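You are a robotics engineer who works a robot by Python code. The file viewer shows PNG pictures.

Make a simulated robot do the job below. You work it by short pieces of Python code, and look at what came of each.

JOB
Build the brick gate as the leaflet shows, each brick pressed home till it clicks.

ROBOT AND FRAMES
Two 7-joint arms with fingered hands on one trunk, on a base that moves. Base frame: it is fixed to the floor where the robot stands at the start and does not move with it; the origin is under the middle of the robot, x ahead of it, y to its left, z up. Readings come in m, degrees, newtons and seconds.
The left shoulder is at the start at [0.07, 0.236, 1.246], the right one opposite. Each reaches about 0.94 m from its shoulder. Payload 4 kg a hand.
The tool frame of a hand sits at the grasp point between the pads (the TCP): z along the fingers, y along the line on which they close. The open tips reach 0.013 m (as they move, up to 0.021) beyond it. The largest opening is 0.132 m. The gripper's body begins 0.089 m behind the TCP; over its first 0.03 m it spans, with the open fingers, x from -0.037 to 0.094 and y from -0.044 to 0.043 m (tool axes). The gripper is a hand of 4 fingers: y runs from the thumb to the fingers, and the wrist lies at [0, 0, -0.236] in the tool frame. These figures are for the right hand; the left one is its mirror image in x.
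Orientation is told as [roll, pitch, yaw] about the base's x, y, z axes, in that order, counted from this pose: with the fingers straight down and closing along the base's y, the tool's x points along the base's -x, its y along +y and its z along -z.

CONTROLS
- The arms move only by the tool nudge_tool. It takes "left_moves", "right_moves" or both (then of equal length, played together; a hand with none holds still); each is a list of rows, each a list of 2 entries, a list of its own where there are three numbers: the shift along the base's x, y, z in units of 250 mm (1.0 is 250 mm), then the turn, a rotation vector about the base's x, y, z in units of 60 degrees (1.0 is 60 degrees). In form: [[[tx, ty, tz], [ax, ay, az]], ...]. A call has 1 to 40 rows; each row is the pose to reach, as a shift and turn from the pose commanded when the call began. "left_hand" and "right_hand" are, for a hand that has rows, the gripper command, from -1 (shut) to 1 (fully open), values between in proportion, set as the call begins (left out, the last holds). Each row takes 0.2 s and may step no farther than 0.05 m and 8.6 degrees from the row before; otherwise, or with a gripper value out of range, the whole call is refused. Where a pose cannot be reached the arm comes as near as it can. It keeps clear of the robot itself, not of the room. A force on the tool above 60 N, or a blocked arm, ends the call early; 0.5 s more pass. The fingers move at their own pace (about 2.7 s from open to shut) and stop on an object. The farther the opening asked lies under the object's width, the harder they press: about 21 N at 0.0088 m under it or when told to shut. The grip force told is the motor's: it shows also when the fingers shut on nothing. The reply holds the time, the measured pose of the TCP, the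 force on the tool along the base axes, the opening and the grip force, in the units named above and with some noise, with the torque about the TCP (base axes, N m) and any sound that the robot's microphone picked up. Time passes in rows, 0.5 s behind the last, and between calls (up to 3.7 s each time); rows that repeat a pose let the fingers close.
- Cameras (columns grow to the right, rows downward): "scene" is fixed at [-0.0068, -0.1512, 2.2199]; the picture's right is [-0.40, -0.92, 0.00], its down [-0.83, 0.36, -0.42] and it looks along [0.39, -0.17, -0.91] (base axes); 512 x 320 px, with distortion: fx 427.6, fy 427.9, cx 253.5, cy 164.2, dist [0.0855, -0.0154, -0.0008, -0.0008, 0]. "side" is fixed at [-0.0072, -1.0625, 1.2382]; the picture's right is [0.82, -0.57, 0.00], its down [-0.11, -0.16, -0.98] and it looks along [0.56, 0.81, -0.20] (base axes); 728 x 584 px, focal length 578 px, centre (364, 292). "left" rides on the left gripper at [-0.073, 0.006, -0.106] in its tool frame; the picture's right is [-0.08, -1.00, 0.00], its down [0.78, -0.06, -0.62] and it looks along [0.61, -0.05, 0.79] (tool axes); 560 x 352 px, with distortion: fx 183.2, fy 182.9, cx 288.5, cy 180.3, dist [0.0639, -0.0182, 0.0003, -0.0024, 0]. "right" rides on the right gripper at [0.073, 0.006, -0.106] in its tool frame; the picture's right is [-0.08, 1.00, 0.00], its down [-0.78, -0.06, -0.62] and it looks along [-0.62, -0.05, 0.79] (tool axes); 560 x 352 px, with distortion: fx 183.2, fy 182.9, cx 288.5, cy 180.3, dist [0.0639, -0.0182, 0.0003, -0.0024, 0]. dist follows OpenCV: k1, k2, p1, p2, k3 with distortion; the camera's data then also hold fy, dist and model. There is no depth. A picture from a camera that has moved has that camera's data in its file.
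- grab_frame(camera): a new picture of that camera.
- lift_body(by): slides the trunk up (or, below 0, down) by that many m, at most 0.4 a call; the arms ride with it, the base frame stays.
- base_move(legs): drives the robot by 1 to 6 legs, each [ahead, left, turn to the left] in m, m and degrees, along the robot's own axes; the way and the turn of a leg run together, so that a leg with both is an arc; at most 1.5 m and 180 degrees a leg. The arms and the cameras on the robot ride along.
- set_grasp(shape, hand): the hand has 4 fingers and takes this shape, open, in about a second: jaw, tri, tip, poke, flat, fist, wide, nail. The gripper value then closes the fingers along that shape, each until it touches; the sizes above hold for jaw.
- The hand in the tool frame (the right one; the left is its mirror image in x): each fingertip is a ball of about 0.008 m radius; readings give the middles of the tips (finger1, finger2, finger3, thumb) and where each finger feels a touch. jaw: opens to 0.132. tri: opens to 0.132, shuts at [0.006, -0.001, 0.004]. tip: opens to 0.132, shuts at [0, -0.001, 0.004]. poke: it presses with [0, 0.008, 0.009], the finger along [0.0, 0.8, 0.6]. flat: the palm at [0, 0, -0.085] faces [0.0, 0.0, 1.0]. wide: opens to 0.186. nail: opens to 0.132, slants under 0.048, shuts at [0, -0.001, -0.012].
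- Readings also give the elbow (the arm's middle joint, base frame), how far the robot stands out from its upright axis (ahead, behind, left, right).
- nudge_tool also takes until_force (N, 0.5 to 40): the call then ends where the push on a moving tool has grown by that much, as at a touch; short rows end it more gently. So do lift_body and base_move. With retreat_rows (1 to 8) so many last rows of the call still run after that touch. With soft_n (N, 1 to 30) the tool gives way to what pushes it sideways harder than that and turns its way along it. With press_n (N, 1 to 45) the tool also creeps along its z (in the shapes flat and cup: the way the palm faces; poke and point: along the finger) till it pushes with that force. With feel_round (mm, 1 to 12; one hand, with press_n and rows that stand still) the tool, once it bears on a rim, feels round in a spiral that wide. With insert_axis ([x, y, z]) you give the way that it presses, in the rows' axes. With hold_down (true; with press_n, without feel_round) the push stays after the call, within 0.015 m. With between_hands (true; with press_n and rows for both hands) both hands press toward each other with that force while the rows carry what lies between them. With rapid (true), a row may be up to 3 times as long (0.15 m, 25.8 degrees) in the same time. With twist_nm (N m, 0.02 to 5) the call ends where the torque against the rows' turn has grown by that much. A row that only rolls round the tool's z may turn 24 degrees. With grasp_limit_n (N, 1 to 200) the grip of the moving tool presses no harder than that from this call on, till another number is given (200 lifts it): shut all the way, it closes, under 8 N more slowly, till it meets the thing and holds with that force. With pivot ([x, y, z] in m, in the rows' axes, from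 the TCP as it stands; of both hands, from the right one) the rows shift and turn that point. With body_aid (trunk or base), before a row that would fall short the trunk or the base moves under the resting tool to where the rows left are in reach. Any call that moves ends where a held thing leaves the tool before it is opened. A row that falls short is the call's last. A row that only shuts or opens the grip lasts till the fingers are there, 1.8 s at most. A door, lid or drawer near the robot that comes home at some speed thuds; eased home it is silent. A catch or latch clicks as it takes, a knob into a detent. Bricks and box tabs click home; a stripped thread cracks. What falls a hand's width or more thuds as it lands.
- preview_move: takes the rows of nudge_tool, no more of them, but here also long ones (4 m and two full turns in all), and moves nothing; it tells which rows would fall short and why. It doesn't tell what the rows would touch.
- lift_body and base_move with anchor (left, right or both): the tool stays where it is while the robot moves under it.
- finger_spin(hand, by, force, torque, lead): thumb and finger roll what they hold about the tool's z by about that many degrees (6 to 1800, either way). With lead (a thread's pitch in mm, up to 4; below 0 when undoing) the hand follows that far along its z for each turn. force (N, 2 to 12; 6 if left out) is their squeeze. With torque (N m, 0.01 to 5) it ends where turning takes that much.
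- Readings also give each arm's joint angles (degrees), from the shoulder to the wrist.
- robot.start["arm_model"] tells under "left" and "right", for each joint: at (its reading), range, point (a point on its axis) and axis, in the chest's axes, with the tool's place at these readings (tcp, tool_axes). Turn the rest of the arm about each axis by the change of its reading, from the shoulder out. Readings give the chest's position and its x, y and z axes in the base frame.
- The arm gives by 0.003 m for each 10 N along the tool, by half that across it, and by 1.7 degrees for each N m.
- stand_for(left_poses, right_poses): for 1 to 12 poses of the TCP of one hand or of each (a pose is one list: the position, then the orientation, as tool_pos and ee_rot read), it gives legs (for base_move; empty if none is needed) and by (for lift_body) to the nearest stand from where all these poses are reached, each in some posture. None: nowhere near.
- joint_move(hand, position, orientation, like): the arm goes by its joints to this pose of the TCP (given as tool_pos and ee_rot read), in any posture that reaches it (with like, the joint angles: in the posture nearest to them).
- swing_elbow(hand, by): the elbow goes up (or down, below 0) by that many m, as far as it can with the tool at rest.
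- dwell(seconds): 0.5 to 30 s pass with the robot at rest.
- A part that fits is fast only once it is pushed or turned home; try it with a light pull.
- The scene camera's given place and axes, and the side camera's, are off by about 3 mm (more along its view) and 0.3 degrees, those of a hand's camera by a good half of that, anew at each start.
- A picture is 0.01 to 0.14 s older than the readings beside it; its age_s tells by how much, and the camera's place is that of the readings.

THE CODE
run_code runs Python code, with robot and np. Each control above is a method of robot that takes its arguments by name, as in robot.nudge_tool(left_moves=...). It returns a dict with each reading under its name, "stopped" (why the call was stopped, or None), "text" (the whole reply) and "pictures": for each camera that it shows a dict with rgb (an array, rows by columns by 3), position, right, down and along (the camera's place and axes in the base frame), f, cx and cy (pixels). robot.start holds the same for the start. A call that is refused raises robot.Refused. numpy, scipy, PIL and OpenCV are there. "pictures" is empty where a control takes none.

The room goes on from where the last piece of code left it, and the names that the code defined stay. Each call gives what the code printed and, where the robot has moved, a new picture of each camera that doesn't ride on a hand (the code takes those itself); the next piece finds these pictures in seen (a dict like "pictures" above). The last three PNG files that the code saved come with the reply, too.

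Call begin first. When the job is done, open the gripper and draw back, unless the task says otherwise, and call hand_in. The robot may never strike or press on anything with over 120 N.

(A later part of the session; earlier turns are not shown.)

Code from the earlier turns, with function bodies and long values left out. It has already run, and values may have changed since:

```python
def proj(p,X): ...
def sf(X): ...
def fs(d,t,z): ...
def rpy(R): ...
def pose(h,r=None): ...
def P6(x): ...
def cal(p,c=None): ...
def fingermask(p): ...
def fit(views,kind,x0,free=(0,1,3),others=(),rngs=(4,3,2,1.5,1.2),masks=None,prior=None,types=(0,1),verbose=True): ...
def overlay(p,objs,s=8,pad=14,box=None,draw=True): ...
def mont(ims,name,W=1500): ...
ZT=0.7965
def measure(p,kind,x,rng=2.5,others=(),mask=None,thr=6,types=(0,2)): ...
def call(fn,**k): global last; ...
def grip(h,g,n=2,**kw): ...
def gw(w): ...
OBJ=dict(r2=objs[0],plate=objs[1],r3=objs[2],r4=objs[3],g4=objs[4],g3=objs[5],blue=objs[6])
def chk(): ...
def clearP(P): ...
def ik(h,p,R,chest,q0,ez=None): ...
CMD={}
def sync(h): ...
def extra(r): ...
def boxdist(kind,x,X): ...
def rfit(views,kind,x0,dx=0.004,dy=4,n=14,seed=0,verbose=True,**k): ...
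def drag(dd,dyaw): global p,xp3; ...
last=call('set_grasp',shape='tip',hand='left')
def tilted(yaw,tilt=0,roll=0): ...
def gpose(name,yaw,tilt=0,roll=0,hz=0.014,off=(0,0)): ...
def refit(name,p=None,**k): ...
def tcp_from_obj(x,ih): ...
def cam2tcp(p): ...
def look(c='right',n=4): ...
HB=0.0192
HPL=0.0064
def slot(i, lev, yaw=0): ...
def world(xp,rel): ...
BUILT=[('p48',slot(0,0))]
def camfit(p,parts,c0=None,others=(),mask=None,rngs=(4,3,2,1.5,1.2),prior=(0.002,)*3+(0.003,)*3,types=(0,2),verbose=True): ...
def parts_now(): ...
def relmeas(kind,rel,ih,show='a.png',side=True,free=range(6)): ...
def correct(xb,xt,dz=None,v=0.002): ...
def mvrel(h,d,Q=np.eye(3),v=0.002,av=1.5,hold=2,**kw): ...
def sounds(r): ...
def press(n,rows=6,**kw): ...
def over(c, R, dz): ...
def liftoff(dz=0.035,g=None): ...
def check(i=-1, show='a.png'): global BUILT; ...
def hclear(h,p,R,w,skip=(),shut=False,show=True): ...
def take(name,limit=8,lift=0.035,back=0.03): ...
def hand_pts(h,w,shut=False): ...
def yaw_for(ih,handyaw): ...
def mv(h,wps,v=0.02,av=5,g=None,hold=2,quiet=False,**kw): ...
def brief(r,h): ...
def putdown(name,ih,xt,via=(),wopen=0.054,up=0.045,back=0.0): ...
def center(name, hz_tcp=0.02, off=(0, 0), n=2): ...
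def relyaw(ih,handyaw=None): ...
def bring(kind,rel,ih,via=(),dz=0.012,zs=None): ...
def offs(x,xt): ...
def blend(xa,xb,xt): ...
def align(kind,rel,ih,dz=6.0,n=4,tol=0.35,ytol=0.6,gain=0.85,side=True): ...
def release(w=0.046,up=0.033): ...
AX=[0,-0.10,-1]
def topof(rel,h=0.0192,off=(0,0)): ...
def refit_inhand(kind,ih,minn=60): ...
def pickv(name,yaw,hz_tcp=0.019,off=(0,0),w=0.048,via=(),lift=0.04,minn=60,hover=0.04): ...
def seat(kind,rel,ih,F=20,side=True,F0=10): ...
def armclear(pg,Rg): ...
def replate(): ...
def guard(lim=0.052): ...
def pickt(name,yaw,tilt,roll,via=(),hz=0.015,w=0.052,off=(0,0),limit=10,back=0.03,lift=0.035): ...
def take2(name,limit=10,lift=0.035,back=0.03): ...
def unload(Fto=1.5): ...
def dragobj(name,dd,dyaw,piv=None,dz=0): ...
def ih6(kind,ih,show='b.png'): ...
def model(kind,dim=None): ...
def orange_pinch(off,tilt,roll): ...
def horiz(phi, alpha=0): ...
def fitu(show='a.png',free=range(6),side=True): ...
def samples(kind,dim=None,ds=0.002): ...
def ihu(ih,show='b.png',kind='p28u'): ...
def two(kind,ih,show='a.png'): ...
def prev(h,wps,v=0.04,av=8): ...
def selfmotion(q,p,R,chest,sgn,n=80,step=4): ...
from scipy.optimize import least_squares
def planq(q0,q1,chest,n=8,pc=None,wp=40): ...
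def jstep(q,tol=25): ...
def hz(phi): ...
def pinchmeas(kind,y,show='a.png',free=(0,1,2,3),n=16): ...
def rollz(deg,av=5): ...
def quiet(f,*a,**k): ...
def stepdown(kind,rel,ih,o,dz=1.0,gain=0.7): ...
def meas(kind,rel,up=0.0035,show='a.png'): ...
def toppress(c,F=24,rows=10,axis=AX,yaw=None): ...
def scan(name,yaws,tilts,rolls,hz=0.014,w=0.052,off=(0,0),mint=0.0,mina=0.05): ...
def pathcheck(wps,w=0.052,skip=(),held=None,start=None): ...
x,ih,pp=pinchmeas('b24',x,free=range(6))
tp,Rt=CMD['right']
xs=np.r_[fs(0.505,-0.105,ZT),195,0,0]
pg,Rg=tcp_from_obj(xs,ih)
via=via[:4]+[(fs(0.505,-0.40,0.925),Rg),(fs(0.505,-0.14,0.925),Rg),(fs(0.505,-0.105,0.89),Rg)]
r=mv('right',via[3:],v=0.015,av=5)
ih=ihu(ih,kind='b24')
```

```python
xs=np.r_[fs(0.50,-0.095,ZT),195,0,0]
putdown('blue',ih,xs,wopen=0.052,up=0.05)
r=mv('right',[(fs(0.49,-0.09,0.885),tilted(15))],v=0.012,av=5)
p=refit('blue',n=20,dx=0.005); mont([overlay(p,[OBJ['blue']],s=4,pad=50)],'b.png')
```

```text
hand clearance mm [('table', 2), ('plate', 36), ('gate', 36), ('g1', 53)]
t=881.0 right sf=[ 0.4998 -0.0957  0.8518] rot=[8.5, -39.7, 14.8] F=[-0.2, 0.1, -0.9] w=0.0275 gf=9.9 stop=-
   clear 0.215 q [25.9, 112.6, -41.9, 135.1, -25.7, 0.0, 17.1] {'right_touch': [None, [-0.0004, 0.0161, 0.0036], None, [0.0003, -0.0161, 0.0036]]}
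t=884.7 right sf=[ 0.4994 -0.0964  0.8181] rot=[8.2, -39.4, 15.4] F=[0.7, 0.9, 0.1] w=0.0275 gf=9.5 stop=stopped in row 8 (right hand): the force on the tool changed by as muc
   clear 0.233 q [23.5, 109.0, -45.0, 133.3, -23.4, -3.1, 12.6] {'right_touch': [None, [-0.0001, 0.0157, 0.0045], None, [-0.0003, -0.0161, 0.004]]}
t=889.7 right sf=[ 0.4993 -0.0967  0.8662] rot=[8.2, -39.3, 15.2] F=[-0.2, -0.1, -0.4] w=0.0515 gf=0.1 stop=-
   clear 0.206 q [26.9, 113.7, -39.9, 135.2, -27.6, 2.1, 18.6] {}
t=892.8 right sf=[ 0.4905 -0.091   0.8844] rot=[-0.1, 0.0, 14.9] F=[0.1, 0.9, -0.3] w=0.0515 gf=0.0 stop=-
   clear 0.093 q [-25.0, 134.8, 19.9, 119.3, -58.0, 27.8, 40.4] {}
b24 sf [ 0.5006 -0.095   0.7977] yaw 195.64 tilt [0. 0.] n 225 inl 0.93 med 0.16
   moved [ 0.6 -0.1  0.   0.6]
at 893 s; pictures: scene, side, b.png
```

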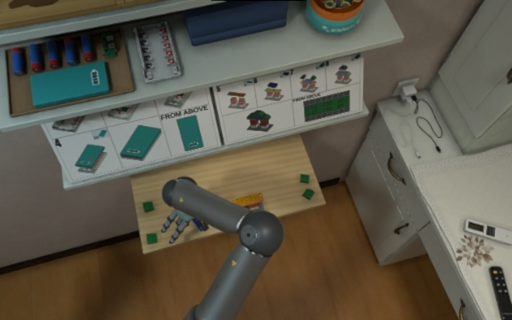

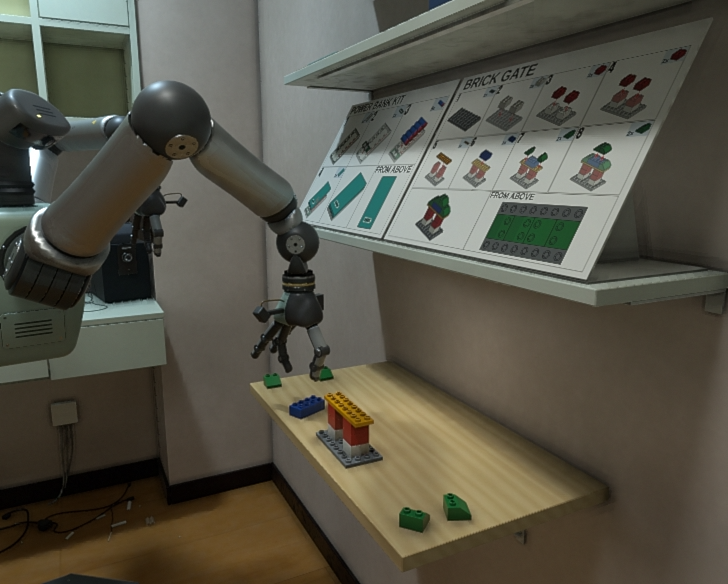

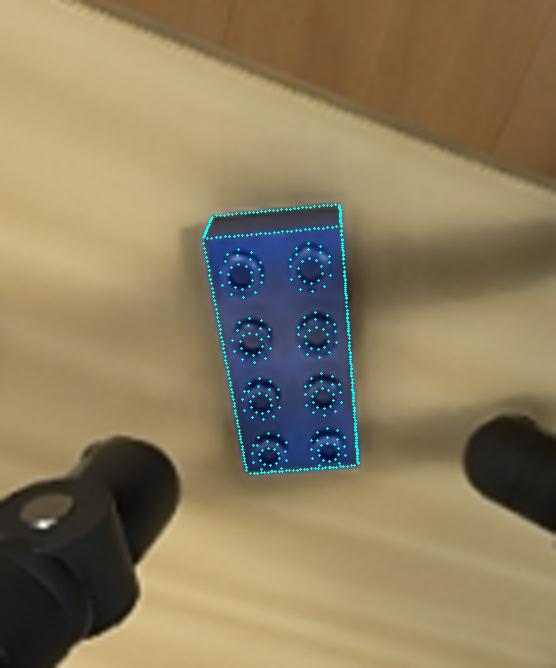

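```python
ih=pickv('blue',15,lift=0.03); del OBJ['blue']
print(relyaw(ih))
rel=slot(0,2*HPL+3*HB,relyaw(ih)); xt=world(OBJ['plate'][1],rel); pg,Rg=tcp_from_obj(xt,ih); print(rel,rpy(Rg),sf(pg))
```

```text
hand clearance mm [('table', 6), ('g1', 32), ('gate', 44), ('plate', 54)]
t=894.1 right sf=[ 0.5012 -0.0935  0.8569] rot=[-0.2, 0.1, 15.4] F=[-0.1, 0.6, 0.1] w=0.0479 gf=0.1 stop=-
   clear 0.085 q [-29.8, 134.9, 19.4, 117.4, -55.5, 24.9, 39.4] {}
b24 sf [ 0.5008 -0.0954  0.7977] yaw 195.41 tilt [0. 0.] n 186 inl 0.91 med 0.14
   moved [ 0.1 -0.3  0.  -0.2]
b24 sf [ 0.4996 -0.0963  0.7977] yaw 195.63 tilt [0. 0.] n 154 inl 0.96 med 0.12
   moved [-1.3 -0.8  0.   0.2]
   center shift [-2.2 -0.9  0.5] [ 0.3 -0.1  0.1]
b24 sf [ 0.5003 -0.0956  0.7977] yaw 195.53 tilt [0. 0.] n 153 inl 0.93 med 0.13
   moved [ 0.8  0.6  0.  -0.1]
   center shift [ 0.3 -0.1 -0.2] [ 0.1 -0.1  0.1]
t=900.2 right sf=[ 0.5    -0.0949  0.8166] rot=[-0.1, 0.1, 15.4] F=[0.2, -0.3, 0.0] w=0.0281 gf=20.7 stop=-
    [None, [0.0004, 0.0161, 0.0043], None, [0.0, -0.016, 0.003]]
b24 sf [ 0.5003 -0.0942  0.7977] yaw 195.57 tilt [0. 0.] n 141 inl 0.79 med 0.2
   moved [0.2 1.3 0.  0. ]
  in hand mm [-0.66  0.62 18.98] euler [  0.11   0.11 179.91]
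b24 sf [ 0.5001 -0.094   0.8266] yaw -164.34 tilt [-0.05 -0.1 ] n 166 inl 0.73 med 0.25
  in hand mm [-0.59  0.54 18.98] euler [  0.11   0.11 179.78]
-180.0
[   0.        0.        0.0704 -180.    ] [-0.1124  0.1106 80.5726] [ 0.5074 -0.26    0.8871]
at 902 s; pictures: scene, side, b.png
```

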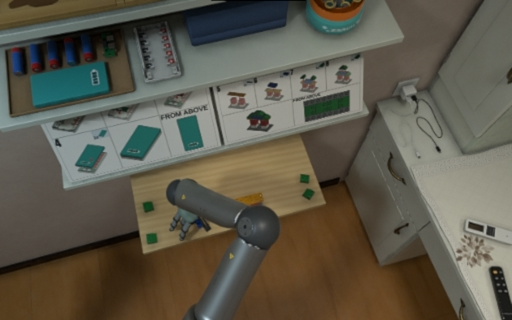

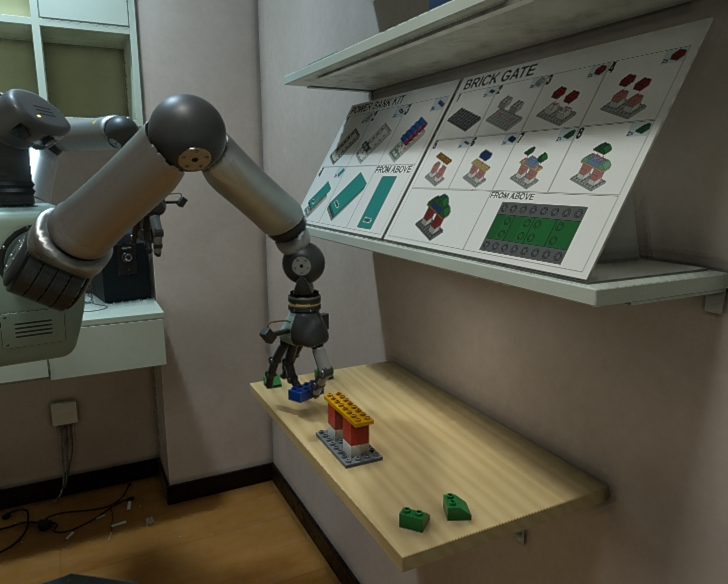

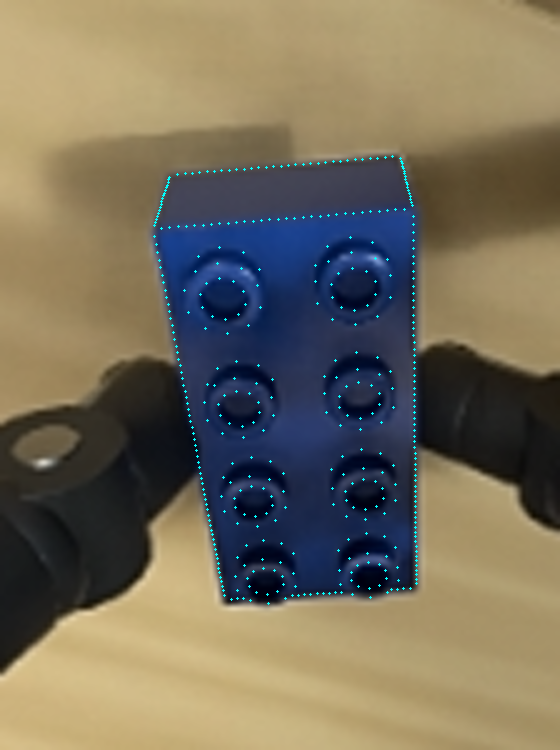

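```python
bring('b24',rel,ih,via=[(fs(0.50,-0.13,0.918),tilted(80.6))],dz=0.012)
o=align('b24',rel,ih,dz=6.0)
```

```text
hand clearance mm [('gate', 5), ('table', 78), ('g4', 196), ('g3', 206)]
   arm clearance,ik err [(0.073, 0.0), (0.073, 0.0), (0.073, 0.01)] [-21. 117.  20.  96. -84.  25. -64.]
t=909.0 right sf=[ 0.5078 -0.2604  0.8996] rot=[0.1, -0.2, 80.6] F=[-0.4, -1.8, 0.0] w=0.0272 gf=20.9 stop=-
   clear 0.076 q [-15.4, 129.0, -0.6, 101.3, -62.4, 32.8, -55.7] {'right_touch': [None, [-0.0002, 0.0166, 0.004], None, [0.0008, -0.0158, 0.0026]]}
  camfit right [ 0.48 -0.31  0.72 -1.11  0.47  0.82] n 320 inl 0.78 med 0.23
   hand cam  off mm (along,across,up) [ 0.38 -1.28 10.37] yaw 0.19 tilt [ 0.22 -0.26]
  camfit side [-0.51 -0.25 -0.56 -0.03 -0.04 -0.01] n 798 inl 0.85 med 0.16
   two cams  off mm (along,across,up) [-0.33 -1.19 11.75] yaw -0.1 tilt [ 0.22 -0.26]
  => off [-0.15 -1.25 11.75  0.04]
  camfit right [ 0.26 -0.3   0.68 -1.42  0.66  0.65] n 325 inl 0.81 med 0.21
   hand cam  off mm (along,across,up) [ 1.16 -0.2   4.78] yaw 0.29 tilt [ 0.16 -0.32]
  camfit side [-0.52 -0.21 -0.47 -0.03 -0.04 -0.02] n 775 inl 0.83 med 0.16
   two cams  off mm (along,across,up) [ 0.53 -0.11  5.88] yaw -0.01 tilt [ 0.16 -0.32]
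  => off [ 0.69 -0.17  5.88  0.14]
  camfit right [ 0.46  0.25  0.78 -1.08 -0.32 -0.39] n 327 inl 0.82 med 0.21
   hand cam  off mm (along,across,up) [ 0.01 -0.14  4.61] yaw 0.26 tilt [ 0.23 -0.3 ]
  camfit side [-0.53 -0.21 -0.46 -0.03 -0.04 -0.02] n 773 inl 0.83 med 0.16
   two cams  off mm (along,across,up) [-0.58 -0.04  5.7 ] yaw -0.05 tilt [ 0.23 -0.3 ]
  => off [-0.43 -0.1   5.7   0.1 ]
  camfit right [ 0.43  0.19  0.74 -1.33  0.07 -0.47] n 324 inl 0.81 med 0.19
   hand cam  off mm (along,across,up) [-0.01 -0.08  4.62] yaw 0.28 tilt [ 0.25 -0.31]
  camfit side [-0.53 -0.21 -0.46 -0.03 -0.04 -0.02] n 772 inl 0.83 med 0.16
   two cams  off mm (along,across,up) [-0.58 -0.01  5.67] yaw 0.01 tilt [ 0.25 -0.31]
  => off [-0.44 -0.05  5.67  0.15]
  camfit right [ 0.27  0.09  1.29 -1.6  -0.76 -1.17] n 313 inl 0.83 med 0.2
   hand cam  off mm (along,across,up) [1.02 0.48 5.48] yaw 0.28 tilt [ 0.16 -0.27]
  camfit side [-0.52 -0.22 -0.49 -0.03 -0.04 -0.02] n 779 inl 0.83 med 0.17
   two cams  off mm (along,across,up) [0.42 0.54 6.52] yaw 0.04 tilt [ 0.16 -0.27]
  => off [0.57 0.5  6.52 0.16]
at 913 s; pictures: scene, side, a.png
```

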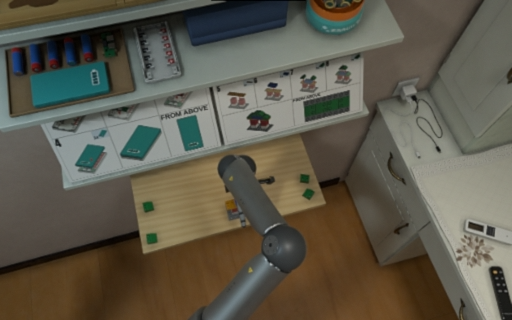

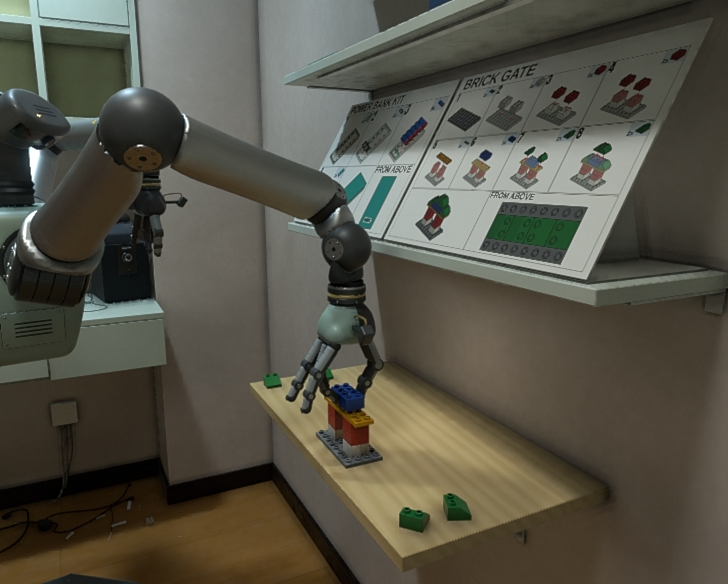

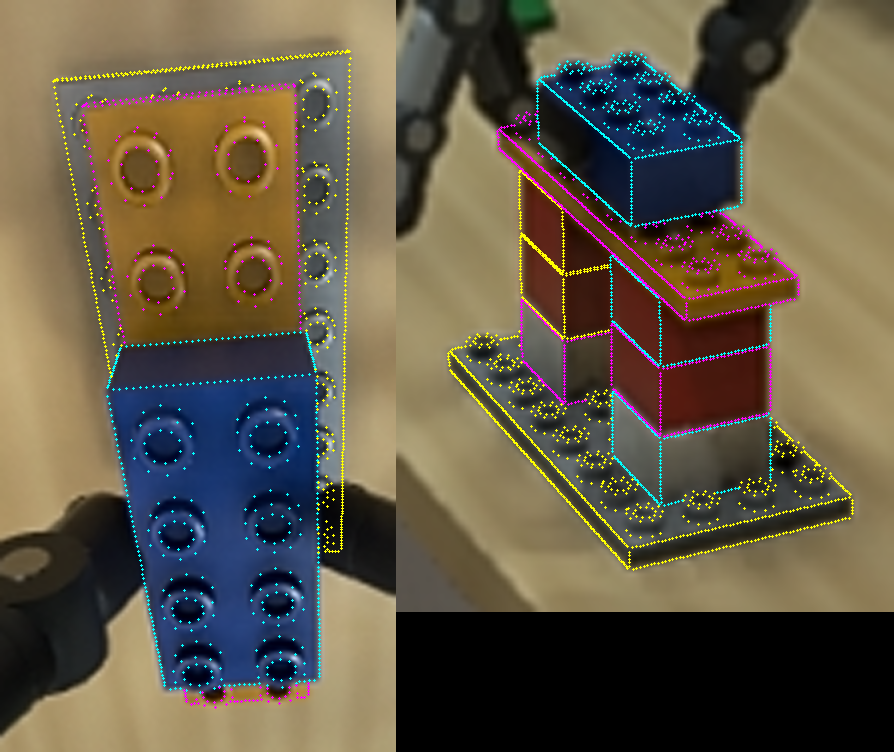

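```python
def settle(kind,rel,ih,o,fmax=1.5,n=7):
    for i in range(n):
        dz=0.0 if (abs(o[:2]).max()>0.45 and o[2]<5.4) else (1.3 if o[2]>5.8 else 0.9)
        o,ih,r=stepdown(kind,rel,ih,o,dz,gain=0.65)
        if r['right_mean force'][2]>fmax or sounds(r): break
    return o,ih,r
o,ih,r=settle('b24',rel,ih,o)
```

```text
off [-0.17 -0.12  5.5  -0.64] tilt [-0.75 -0.17] F [-0.1, 0.15, 0.43] pinch [-0.   1.1 13.2] w 0.0272 []
off [-0.43 -0.3   4.47 -0.15] tilt [-0.55 -0.16] F [0.19, -0.18, 0.33] pinch [-0.1  1.2 13.2] w 0.0272 []
off [ 0.39  0.41  4.03 -0.07] tilt [-0.24 -0.26] F [-0.07, -0.07, -0.3] pinch [ 0.   1.2 13.3] w 0.0272 []
off [ 0.01 -0.12  3.23 -0.03] tilt [-0.49 -0.02] F [-0.16, 0.22, 0.31] pinch [-0.1  1.1 13.1] w 0.0272 []
off [ 0.12 -0.24  3.08 -0.02] tilt [-0.66 -0.05] F [-0.4, 0.18, 2.68] pinch [ 0.   1.1 13. ] w 0.0272 []
at 922 s; pictures: scene, side, a.png
```

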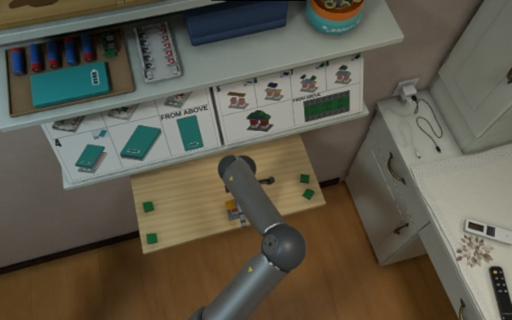

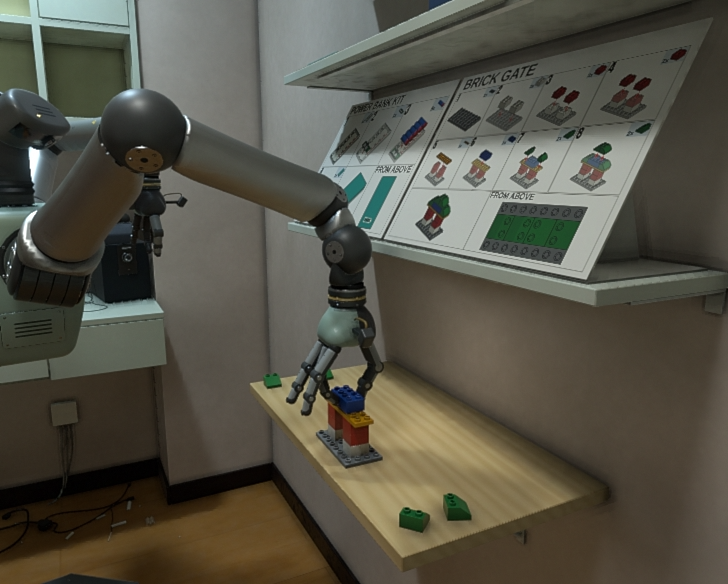

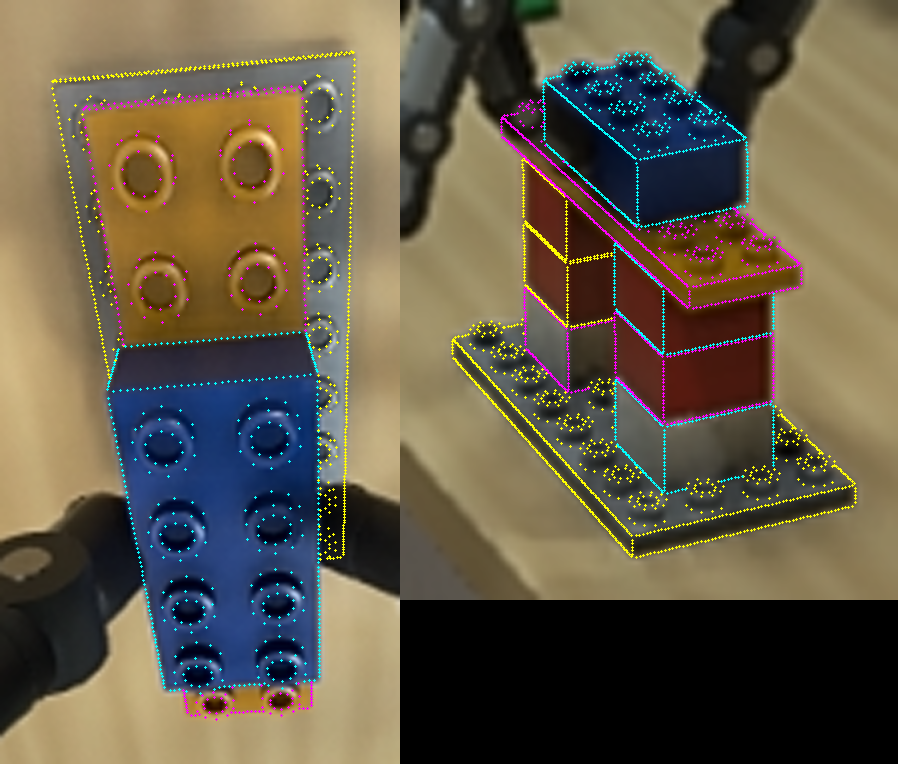

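```python
r=grip('right',gw(0.046),n=4); print(extra(r),sounds(r)); sync('right')
r=mvrel('right',[0,0,0.034],v=0.005,quiet=True)
o=meas('b24',rel,up=0.003,show=None); assert np.abs(o[:2]).max()<0.9 and o[2]<4
r=toppress(topof(rel,HB),F=26)
meas('b24',rel,up=0.001)
```

```text
{} []
  camfit right [ 0.37 -0.02  1.75 -1.77  1.18 -1.21] n 393 inl 0.84 med 0.18
   hand cam  off mm (along,across,up) [ 0.8  -0.09  1.76] yaw -0.03 tilt [ 0.  -0.1]
  camfit side [-0.35 -0.24 -0.46 -0.04 -0.06 -0.03] n 770 inl 0.82 med 0.17
   two cams  off mm (along,across,up) [ 0.27 -0.17  2.93] yaw -0.07 tilt [-0.38 -0.28]
  camfit right [ 0.34 -0.09  1.82 -1.93  1.26 -1.4 ] n 448 inl 0.83 med 0.18
  over: shift [-0.5  0.8  0.5]
  camfit right [ 0.14 -0.52  1.   -2.16 -0.02 -2.74] n 403 inl 0.84 med 0.19
  over: shift [-0.1 -0.1 -8.5]
t=933.1 right sf=[ 0.5051 -0.2599  0.9116] rot=[-0.3, -0.1, 80.6] F=[0.5, 0.0, 1.2] w=0.0 gf=21.3 stop=stopped in row 7 (right hand): the force on the tool changed by as muc
   clear 0.079 q [-13.7, 129.7, -1.0, 101.5, -63.3, 33.8, -56.1] {}
t=935.2 right sf=[ 0.5072 -0.2599  0.9073] rot=[-1.0, 0.2, 80.6] F=[1.4, -1.5, 25.4] w=0.0 gf=21.4 stop=-
    [0.62, -1.39, 20.82] [-0.02, -0.08, -0.01] {} SOUND []
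  camfit right [-0.04  0.64 -0.23 -1.74 -1.14 -2.43] n 364 inl 0.82 med 0.2
   hand cam  off mm (along,across,up) [-0.05 -2.14  1.7 ] yaw -1.28 tilt [-0.14 -0.09]
  camfit side [-0.33 -0.29 -0.53 -0.04 -0.06 -0.02] n 771 inl 0.83 med 0.17
   two cams  off mm (along,across,up) [ 0.52 -0.78  0.77] yaw -0.57 tilt [ 4.17 -0.49]
at 935 s; pictures: scene, side, a.png
```

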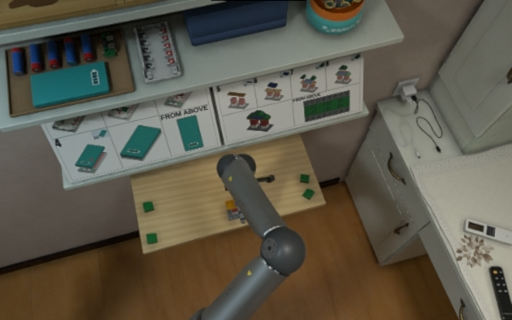

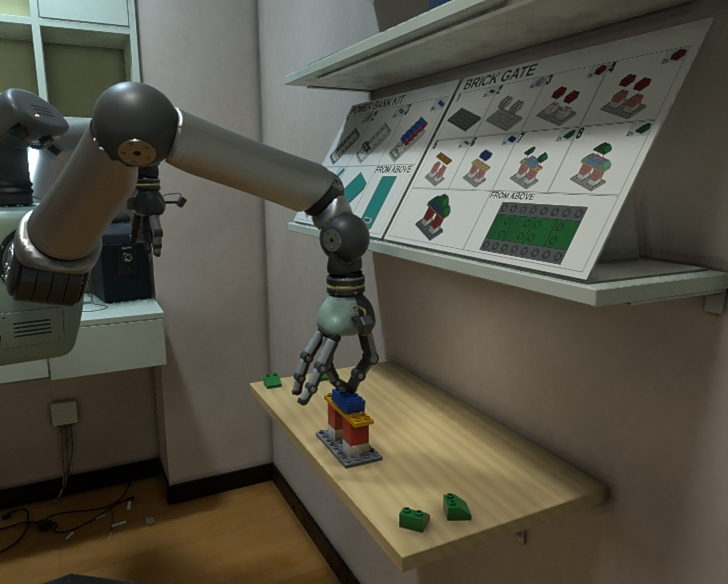

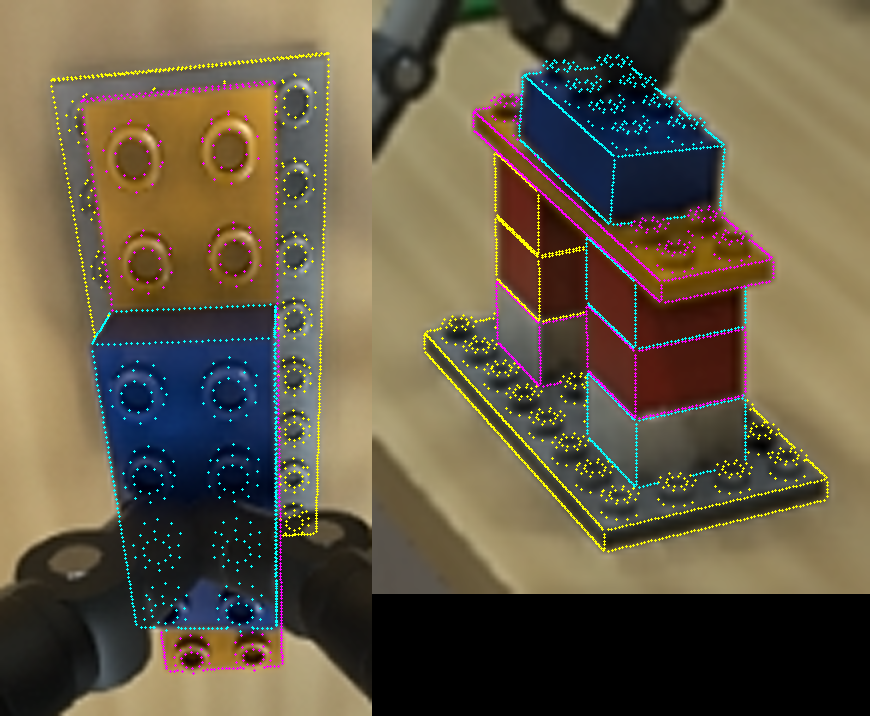

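```python
print(last['right_touch'],last['right_fingertips'])
unload(); r=mvrel('right',[0,0,0.022],v=0.005,quiet=True)
def meas6(kind,rel,up=0.002,show='a.png'):
    x=world(OBJ['plate'][1],rel); x[2]+=up; parts=parts_now(); p=look(); fm=fingermask(p)
    c,_=camfit(p,parts,others=[(kind,x)],mask=fm,prior=(0.0015,)*3+(0.004,)*3); q=cal(p,c)
    ps=look('side',8); cs,_=camfit(ps,parts,others=[(kind,x)],rngs=(2,1.5,1.2),prior=(0.002,0.002,0.001)+(0.0003,)*3); qs=cal(ps,cs)
    xb,_=fit([q,qs],kind,x,free=range(6),others=parts,masks=[fm,None],rngs=(3,2,1.5,1.2,1.0),verbose=False)
    xt=world(OBJ['plate'][1],rel); Rp=P6(OBJ['plate'][1])[0]; o=offs(xb,xt); tl=(Rp.T@[xb[4],xb[5],0])[:2]; print('   off',o.round(2),'tilt (about along, about across)',tl.round(2))
    if show: mont([overlay(q,[(kind,xb)]+parts,s=4,pad=12),overlay(qs,[(kind,xb)]+parts,s=8,pad=8)],show)
    return o,tl
meas6('b24',rel)
```

```text
Traceback (most recent call last):
  File "code140", line 1, in <module>
    print(last['right_touch'],last['right_fingertips'])
          ~~~~^^^^^^^^^^^^^^^
KeyError: 'right_touch'
at 935 s; pictures: none, as the robot has not moved
```

```python
print(last['right_fingertips'])
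unload(); r=mvrel('right',[0,0,0.022],v=0.005,quiet=True)
def meas6(kind,rel,up=0.002,show='a.png'):
    x=world(OBJ['plate'][1],rel); x[2]+=up; parts=parts_now(); p=look(); fm=fingermask(p)
    c,_=camfit(p,parts,others=[(kind,x)],mask=fm,prior=(0.0015,)*3+(0.004,)*3); q=cal(p,c)
    ps=look('side',8); cs,_=camfit(ps,parts,others=[(kind,x)],rngs=(2,1.5,1.2),prior=(0.002,0.002,0.001)+(0.0003,)*3); qs=cal(ps,cs)
    xb,_=fit([q,qs],kind,x,free=range(6),others=parts,masks=[fm,None],rngs=(3,2,1.5,1.2,1.0),verbose=False)
    xt=world(OBJ['plate'][1],rel); Rp=P6(OBJ['plate'][1])[0]; o=offs(xb,xt); tl=(Rp.T@[xb[4],xb[5],0])[:2]; print('   off',o.round(2),'tilt (about along, about across)',tl.round(2))
    if show: mont([overlay(q,[(kind,xb)]+parts,s=4,pad=12),overlay(qs,[(kind,xb)]+parts,s=8,pad=8)],show)
    return o,tl
meas6('b24',rel); print(last['right_fingertips'])
```

```text
[[0.0227, 0.0833, 0.0028], [0.0, 0.0033, 0.0036], [-0.0228, 0.0779, 0.0042], [-0.0004, -0.0071, 0.0018]]
   unloaded F [0.76, 0.05, 2.38]
  camfit right [ 1.01  0.61  0.4  -1.55  2.65  0.06] n 234 inl 0.77 med 0.18
  camfit side [ 2.1  -0.63 -0.32 -0.05 -0.01 -0.04] n 757 inl 0.78 med 0.2
   off [ 0.58 -0.58  0.93 -0.69] tilt (about along, about across) [ 5.09 -0.54]
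[[0.0227, 0.0833, 0.0028], [0.0003, 0.0037, 0.0048], [-0.0228, 0.0779, 0.0042], [-0.0004, -0.0071, 0.0018]]
at 940 s; pictures: scene, side, a.png
```

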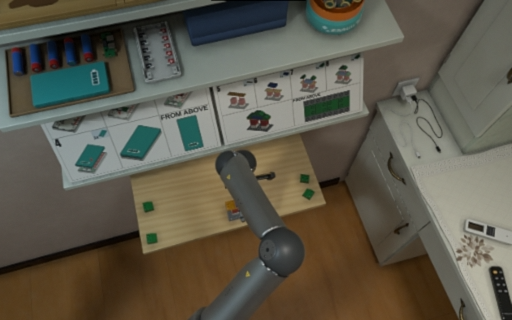

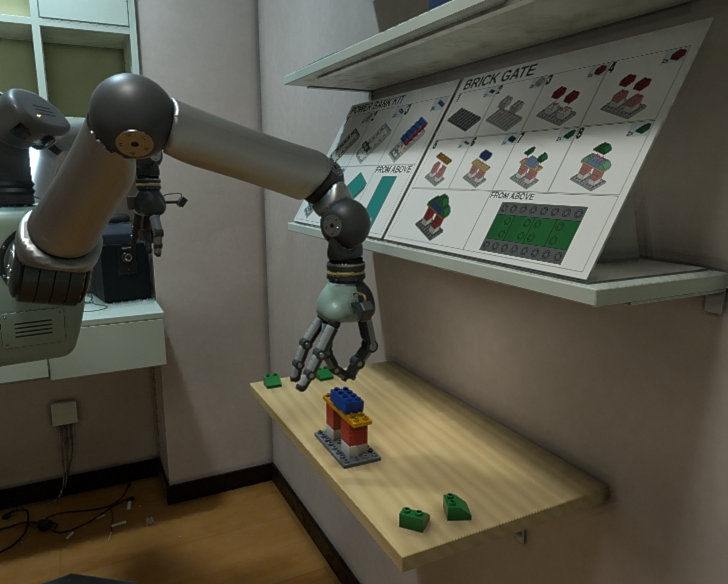

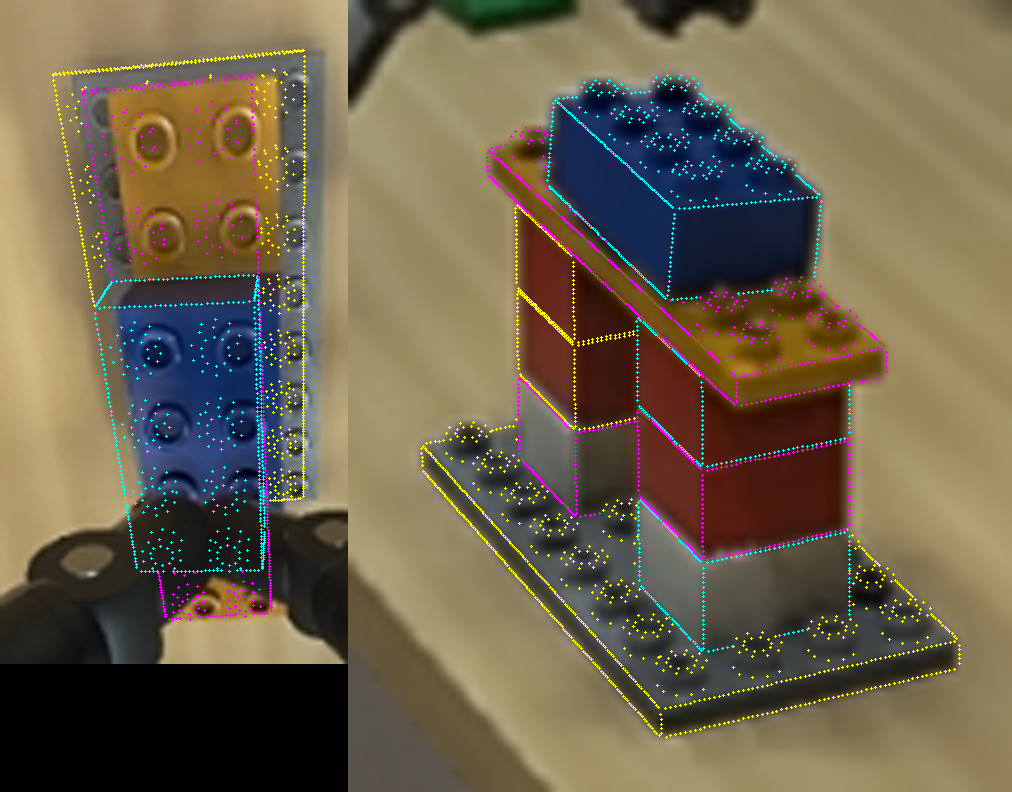

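```python
def replate(extra_parts=(),wide=0.004,show=None):
    p=look(); ps=look('side',6); fm=fingermask(p); Xs=[samples(k)[0] for k,_ in BUILT]; x0=OBJ['plate'][1].copy(); Rp=P6(x0)[0]; best=None
    for st in ([(0,0)]+([(0,wide),(0,-wide),(wide,0),(-wide,0)] if wide else [])):
        x=x0.copy(); x[:3]+=Rp@[st[0],st[1],0]
        for rg in (4,3,2,1.5):
            parts=[(k,world(x,r)) for k,r in BUILT]; ex=[(k,world(x,r)) for k,r in extra_parts]
            ms=[(v,i,measure(v,k,y,rg,[o for j,o in enumerate(parts) if j!=i]+ex,m)) for v,m in ((p,fm),(ps,None)) for i,(k,y) in enumerate(parts)]
            def res(u):
                y=x+[u[0]*1e-3,u[1]*1e-3,0,u[2],0,0]; o=[]
                for v,i,(idx,uv,nr,w) in ms:
                    if len(idx): Rb,tb=P6(world(y,BUILT[i][1])); o.append(((proj(v,Xs[i][idx]@Rb.T+tb)-uv)*nr).sum(1)*w)
                return np.concatenate(o)
            s=least_squares(res,np.zeros(3),loss='cauchy',f_scale=0.5); u=s.x; x=x+[u[0]*1e-3,u[1]*1e-3,0,u[2],0,0]
        sc=(np.abs(s.fun)<0.5).sum()
        if best is None or sc>best[0]: best=(sc,x)
    x=best[1]; print('  plate moved',((x-x0)[:4]*[1e3,1e3,1e3,1]).round(2),sf(x[:3]),round(x[3],2),best[0]); OBJ['plate']=('p48',x)
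    if show: mont([overlay(p,parts_now(),s=4,pad=12),overlay(ps,parts_now(),s=8,pad=8)],show)
replate([('b24',rel)]); meas6('b24',rel)
```

```text
plate moved [-2.77 -0.45  0.   -0.52] [ 0.5042 -0.2603  0.7977] 80.27 881
  camfit right [-0.11 -0.8   1.31 -0.53 -2.1   1.59] n 376 inl 0.82 med 0.18
  camfit side [ 0.02  0.29 -0.45 -0.03  0.01  0.01] n 758 inl 0.81 med 0.18
   off [ 0.29 -0.61  0.92 -0.36] tilt (about along, about across) [ 4.19 -0.54]
at 940 s; pictures: a.png
```

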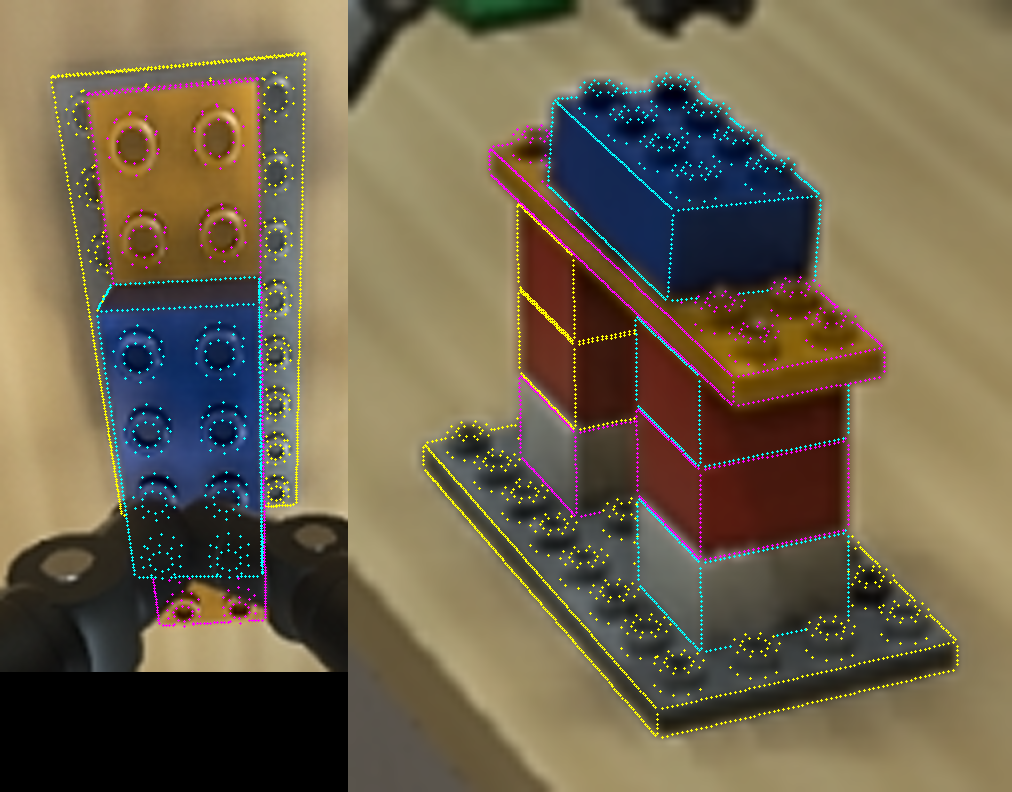

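```python
r=toppress(topof(rel,HB,(0,0.005)),F=26)
meas6('b24',rel,up=0.0005)
```

```text
camfit right [ 0.15 -0.78  1.22 -0.65 -2.82  0.53] n 451 inl 0.8 med 0.2
  over: shift [-7.3  1.4 -5.4]
  camfit right [ 0.75 -0.98  0.27 -0.76 -1.26  2.8 ] n 416 inl 0.81 med 0.19
  over: shift [-0.6  0.4 -9.6]
t=945.8 right sf=[ 0.4978 -0.2588  0.9102] rot=[-0.5, -0.1, 80.5] F=[0.4, 0.3, 1.2] w=0.0 gf=20.7 stop=stopped in row 8 (right hand): the force on the tool changed by as muc
   clear 0.088 q [-11.5, 129.0, -2.1, 103.5, -63.5, 32.8, -55.6] {}
t=948.0 right sf=[ 0.4975 -0.2598  0.9063] rot=[-0.7, 0.1, 80.6] F=[-8.4, 0.2, 25.0] w=0.0 gf=20.9 stop=-
    [-6.26, 0.83, 20.68] [0.08, 0.11, 0.0] {'heard': 'click'} SOUND ['heard: click']
  camfit right [ 2.37 -0.14  0.65 -1.47 -3.67  3.86] n 587 inl 0.88 med 0.2
  camfit side [-1.28  0.51 -0.33 -0.02 -0.    0.01] n 773 inl 0.79 med 0.18
   off [ 0.21 -0.04 -0.14  0.03] tilt (about along, about across) [ 0.18 -0.5 ]
at 948 s; pictures: scene, side, a.png
```

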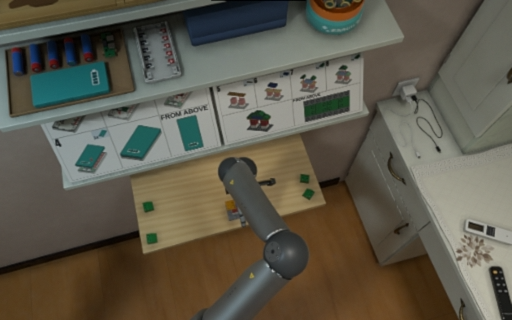

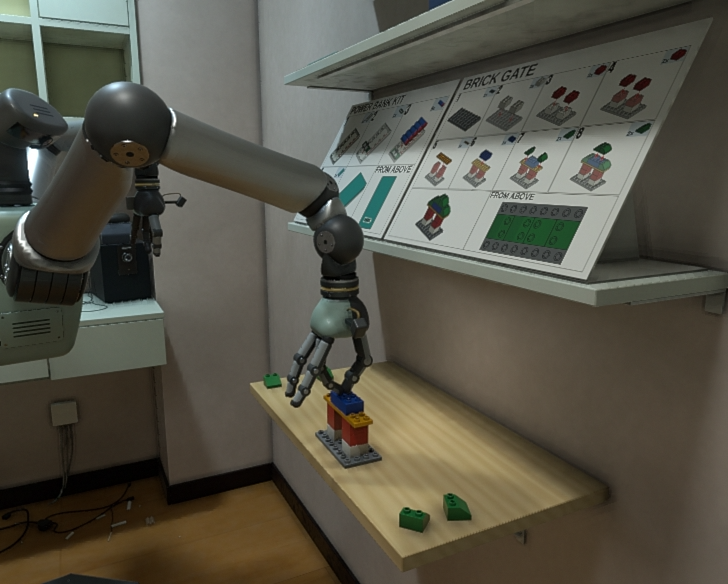

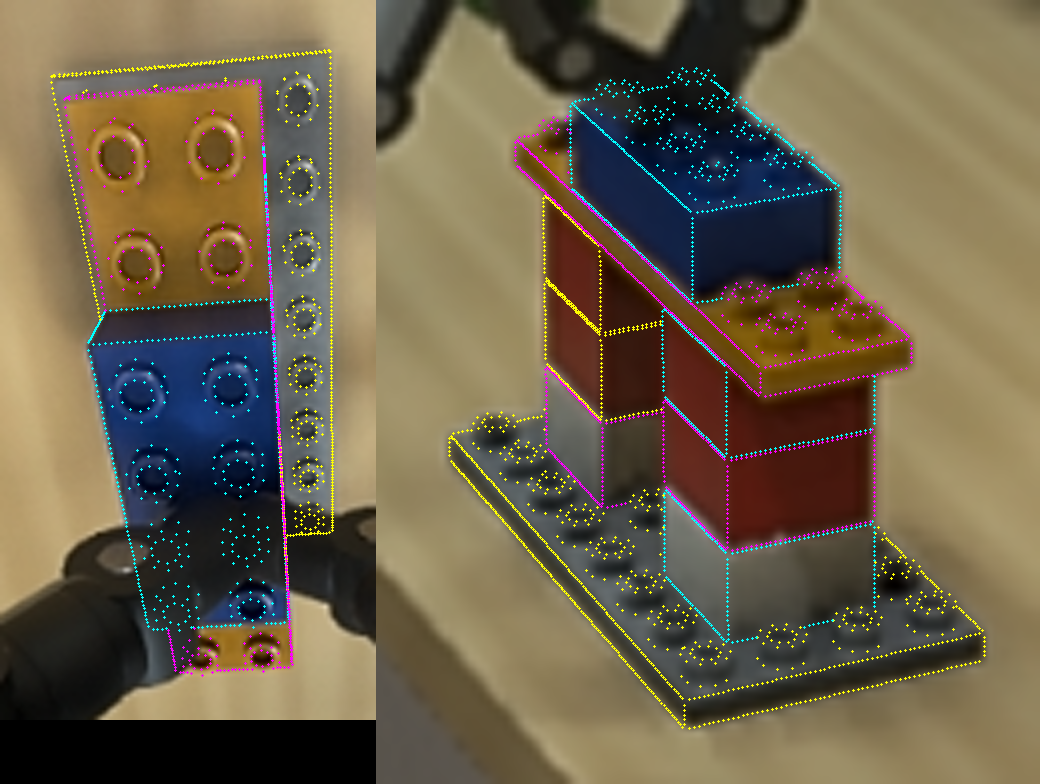

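```python
def relieve(k=0.00028,n=2,tol=1.2):
    for i in range(n):
        r=call('dwell',seconds=0.5); F=np.array(r['right_mean force']); print('   F',F)
        if np.hypot(*F[:2])<tol: break
        d=np.r_[F[:2]*k,0]; call('nudge_tool',right_moves=[[list(d*s/0.25),[0,0,0]] for s in (0.5,1,1)])
    sync('right')
def unload2(Fto=1.0):
    for i in range(5):
        r=call('dwell',seconds=0.5); F=np.array(r['right_mean force']); print('   F',F)
        if F[2]<Fto+1.5: break
        dF=F[2]-Fto if F[2]<13 else F[2]/2
        d=-np.array(AX)*dF*0.00046+np.r_[F[:2]*0.0002,0]
        call('nudge_tool',right_moves=[[list(d*s/0.25),[0,0,0]] for s in (0.33,0.66,1,1)])
    sync('right')
relieve(); unload2(); r=mvrel('right',[0,0,0.02],v=0.005,quiet=True); r=grip('right',gw(0.05),n=3)
BUILT.append(('b24',rel)); replate(show='a.png')
for nm in ('g1','g2','g3','g4'): print(nm,sf(OBJ[nm][1][:3]),OBJ[nm][1][3])
```

```text
F [-7.49  0.71 24.63]
   F [-3.77  1.33 24.23]
   F [-1.13  0.17 23.87]
   F [ 1.1  -0.2  13.94]
   F [1.61 0.83 8.33]
   F [ 1.44 -0.27  3.9 ]
   F [0.32 0.02 2.82]
  plate moved [ 1.15 -0.54  0.    0.32] [ 0.5054 -0.2607  0.7977] 80.6 1666
g1 [0.4855 0.0662 0.7977] -100.34727819492616
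g2 [0.6005 0.0589 0.7977] -94.54648715077734
g3 [ 0.5545 -0.4953  0.7977] -31.801263371615757
g4 [ 0.4936 -0.4884  0.7977] 31.248420109212038
at 961 s; pictures: scene, side, a.png
```

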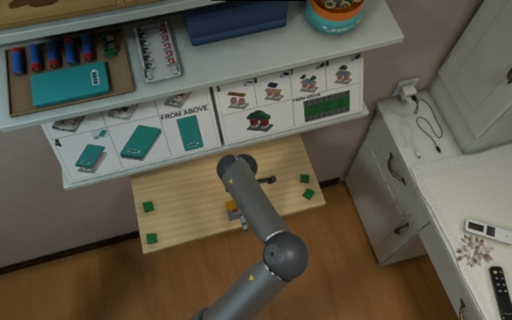

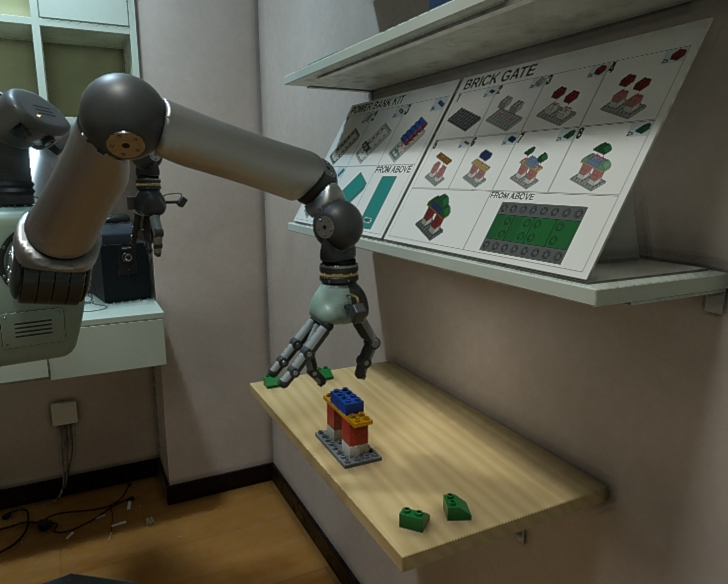

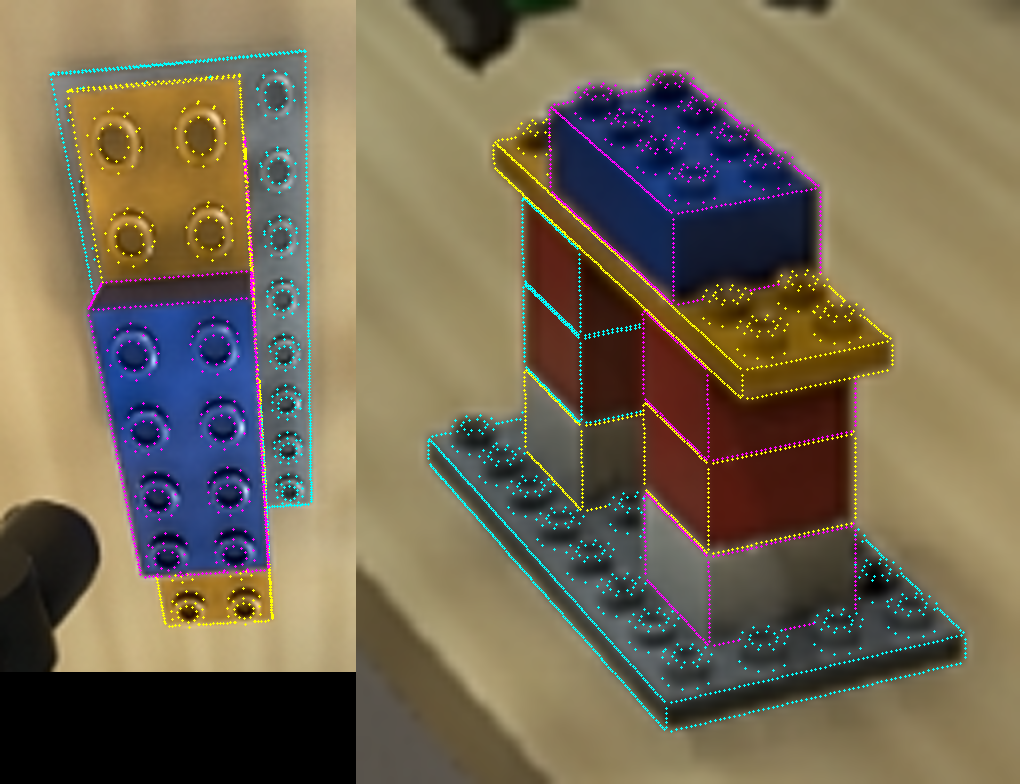

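```python
pg,Rg=gpose('g4',31,hz=0.0175-0.0043,off=(-0.002,0))
via=[(fs(0.485,-0.36,0.94),tilted(60)),(fs(0.49,-0.47,0.92),Rg)]
pathcheck(via+[(pg+[0,0,0.04],Rg),(pg,Rg)],w=0.048,skip=['g4'])
r=mv('right',via+[(pg+[0,0,0.04],Rg)],v=0.02,av=6,g=gw(0.048))
p=refit('g4',n=20,dx=0.005); refit('g3',p,n=20,dx=0.005); mont([overlay(p,[OBJ['g4'],OBJ['g3']],s=5,pad=30)],'b.png')
```

```text
to [ 0.485 -0.36   0.94 ] [('gate', 25), ('plate', 107), ('table', 118)] arm 0.086 ik 0.0 [-10. 129. -10.  88. -69.  39. -55.]
  to [ 0.49 -0.47  0.92] [('gate', 67), ('g3', 88), ('table', 109)] arm 0.084 ik 0.0 [-26. 125. -11.  62. -69.  47. -45.]
  to [ 0.492 -0.489  0.855] [('g3', 29), ('table', 44), ('gate', 70)] arm 0.084 ik 0.0 [-33. 121.  -8.  59. -62.  44. -43.]
  to [ 0.492 -0.489  0.815] [('table', 4), ('g3', 13), ('plate', 69)] arm 0.085 ik 0.0 [-37. 118.  -6.  60. -58.  41. -41.]
t=965.6 right sf=[ 0.49   -0.4886  0.8547] rot=[0.0, 0.1, 31.2] F=[0.7, 0.6, 0.1] w=0.0476 gf=0.1 stop=-
   clear 0.089 q [-31.1, 120.5, -9.3, 61.0, -62.2, 43.1, -42.6] {}
slope sf [ 0.4953 -0.4894  0.7977] yaw 31.55 tilt [0. 0.] n 115 inl 0.97 med 0.15
   moved [ 1.5 -1.2  0.   0.3]
slope sf [ 0.5562 -0.4962  0.7977] yaw -32.33 tilt [0. 0.] n 67 inl 0.97 med 0.13
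   moved [ 1.6 -1.1  0.  -0.5]
at 966 s; pictures: scene, side, b.png
```

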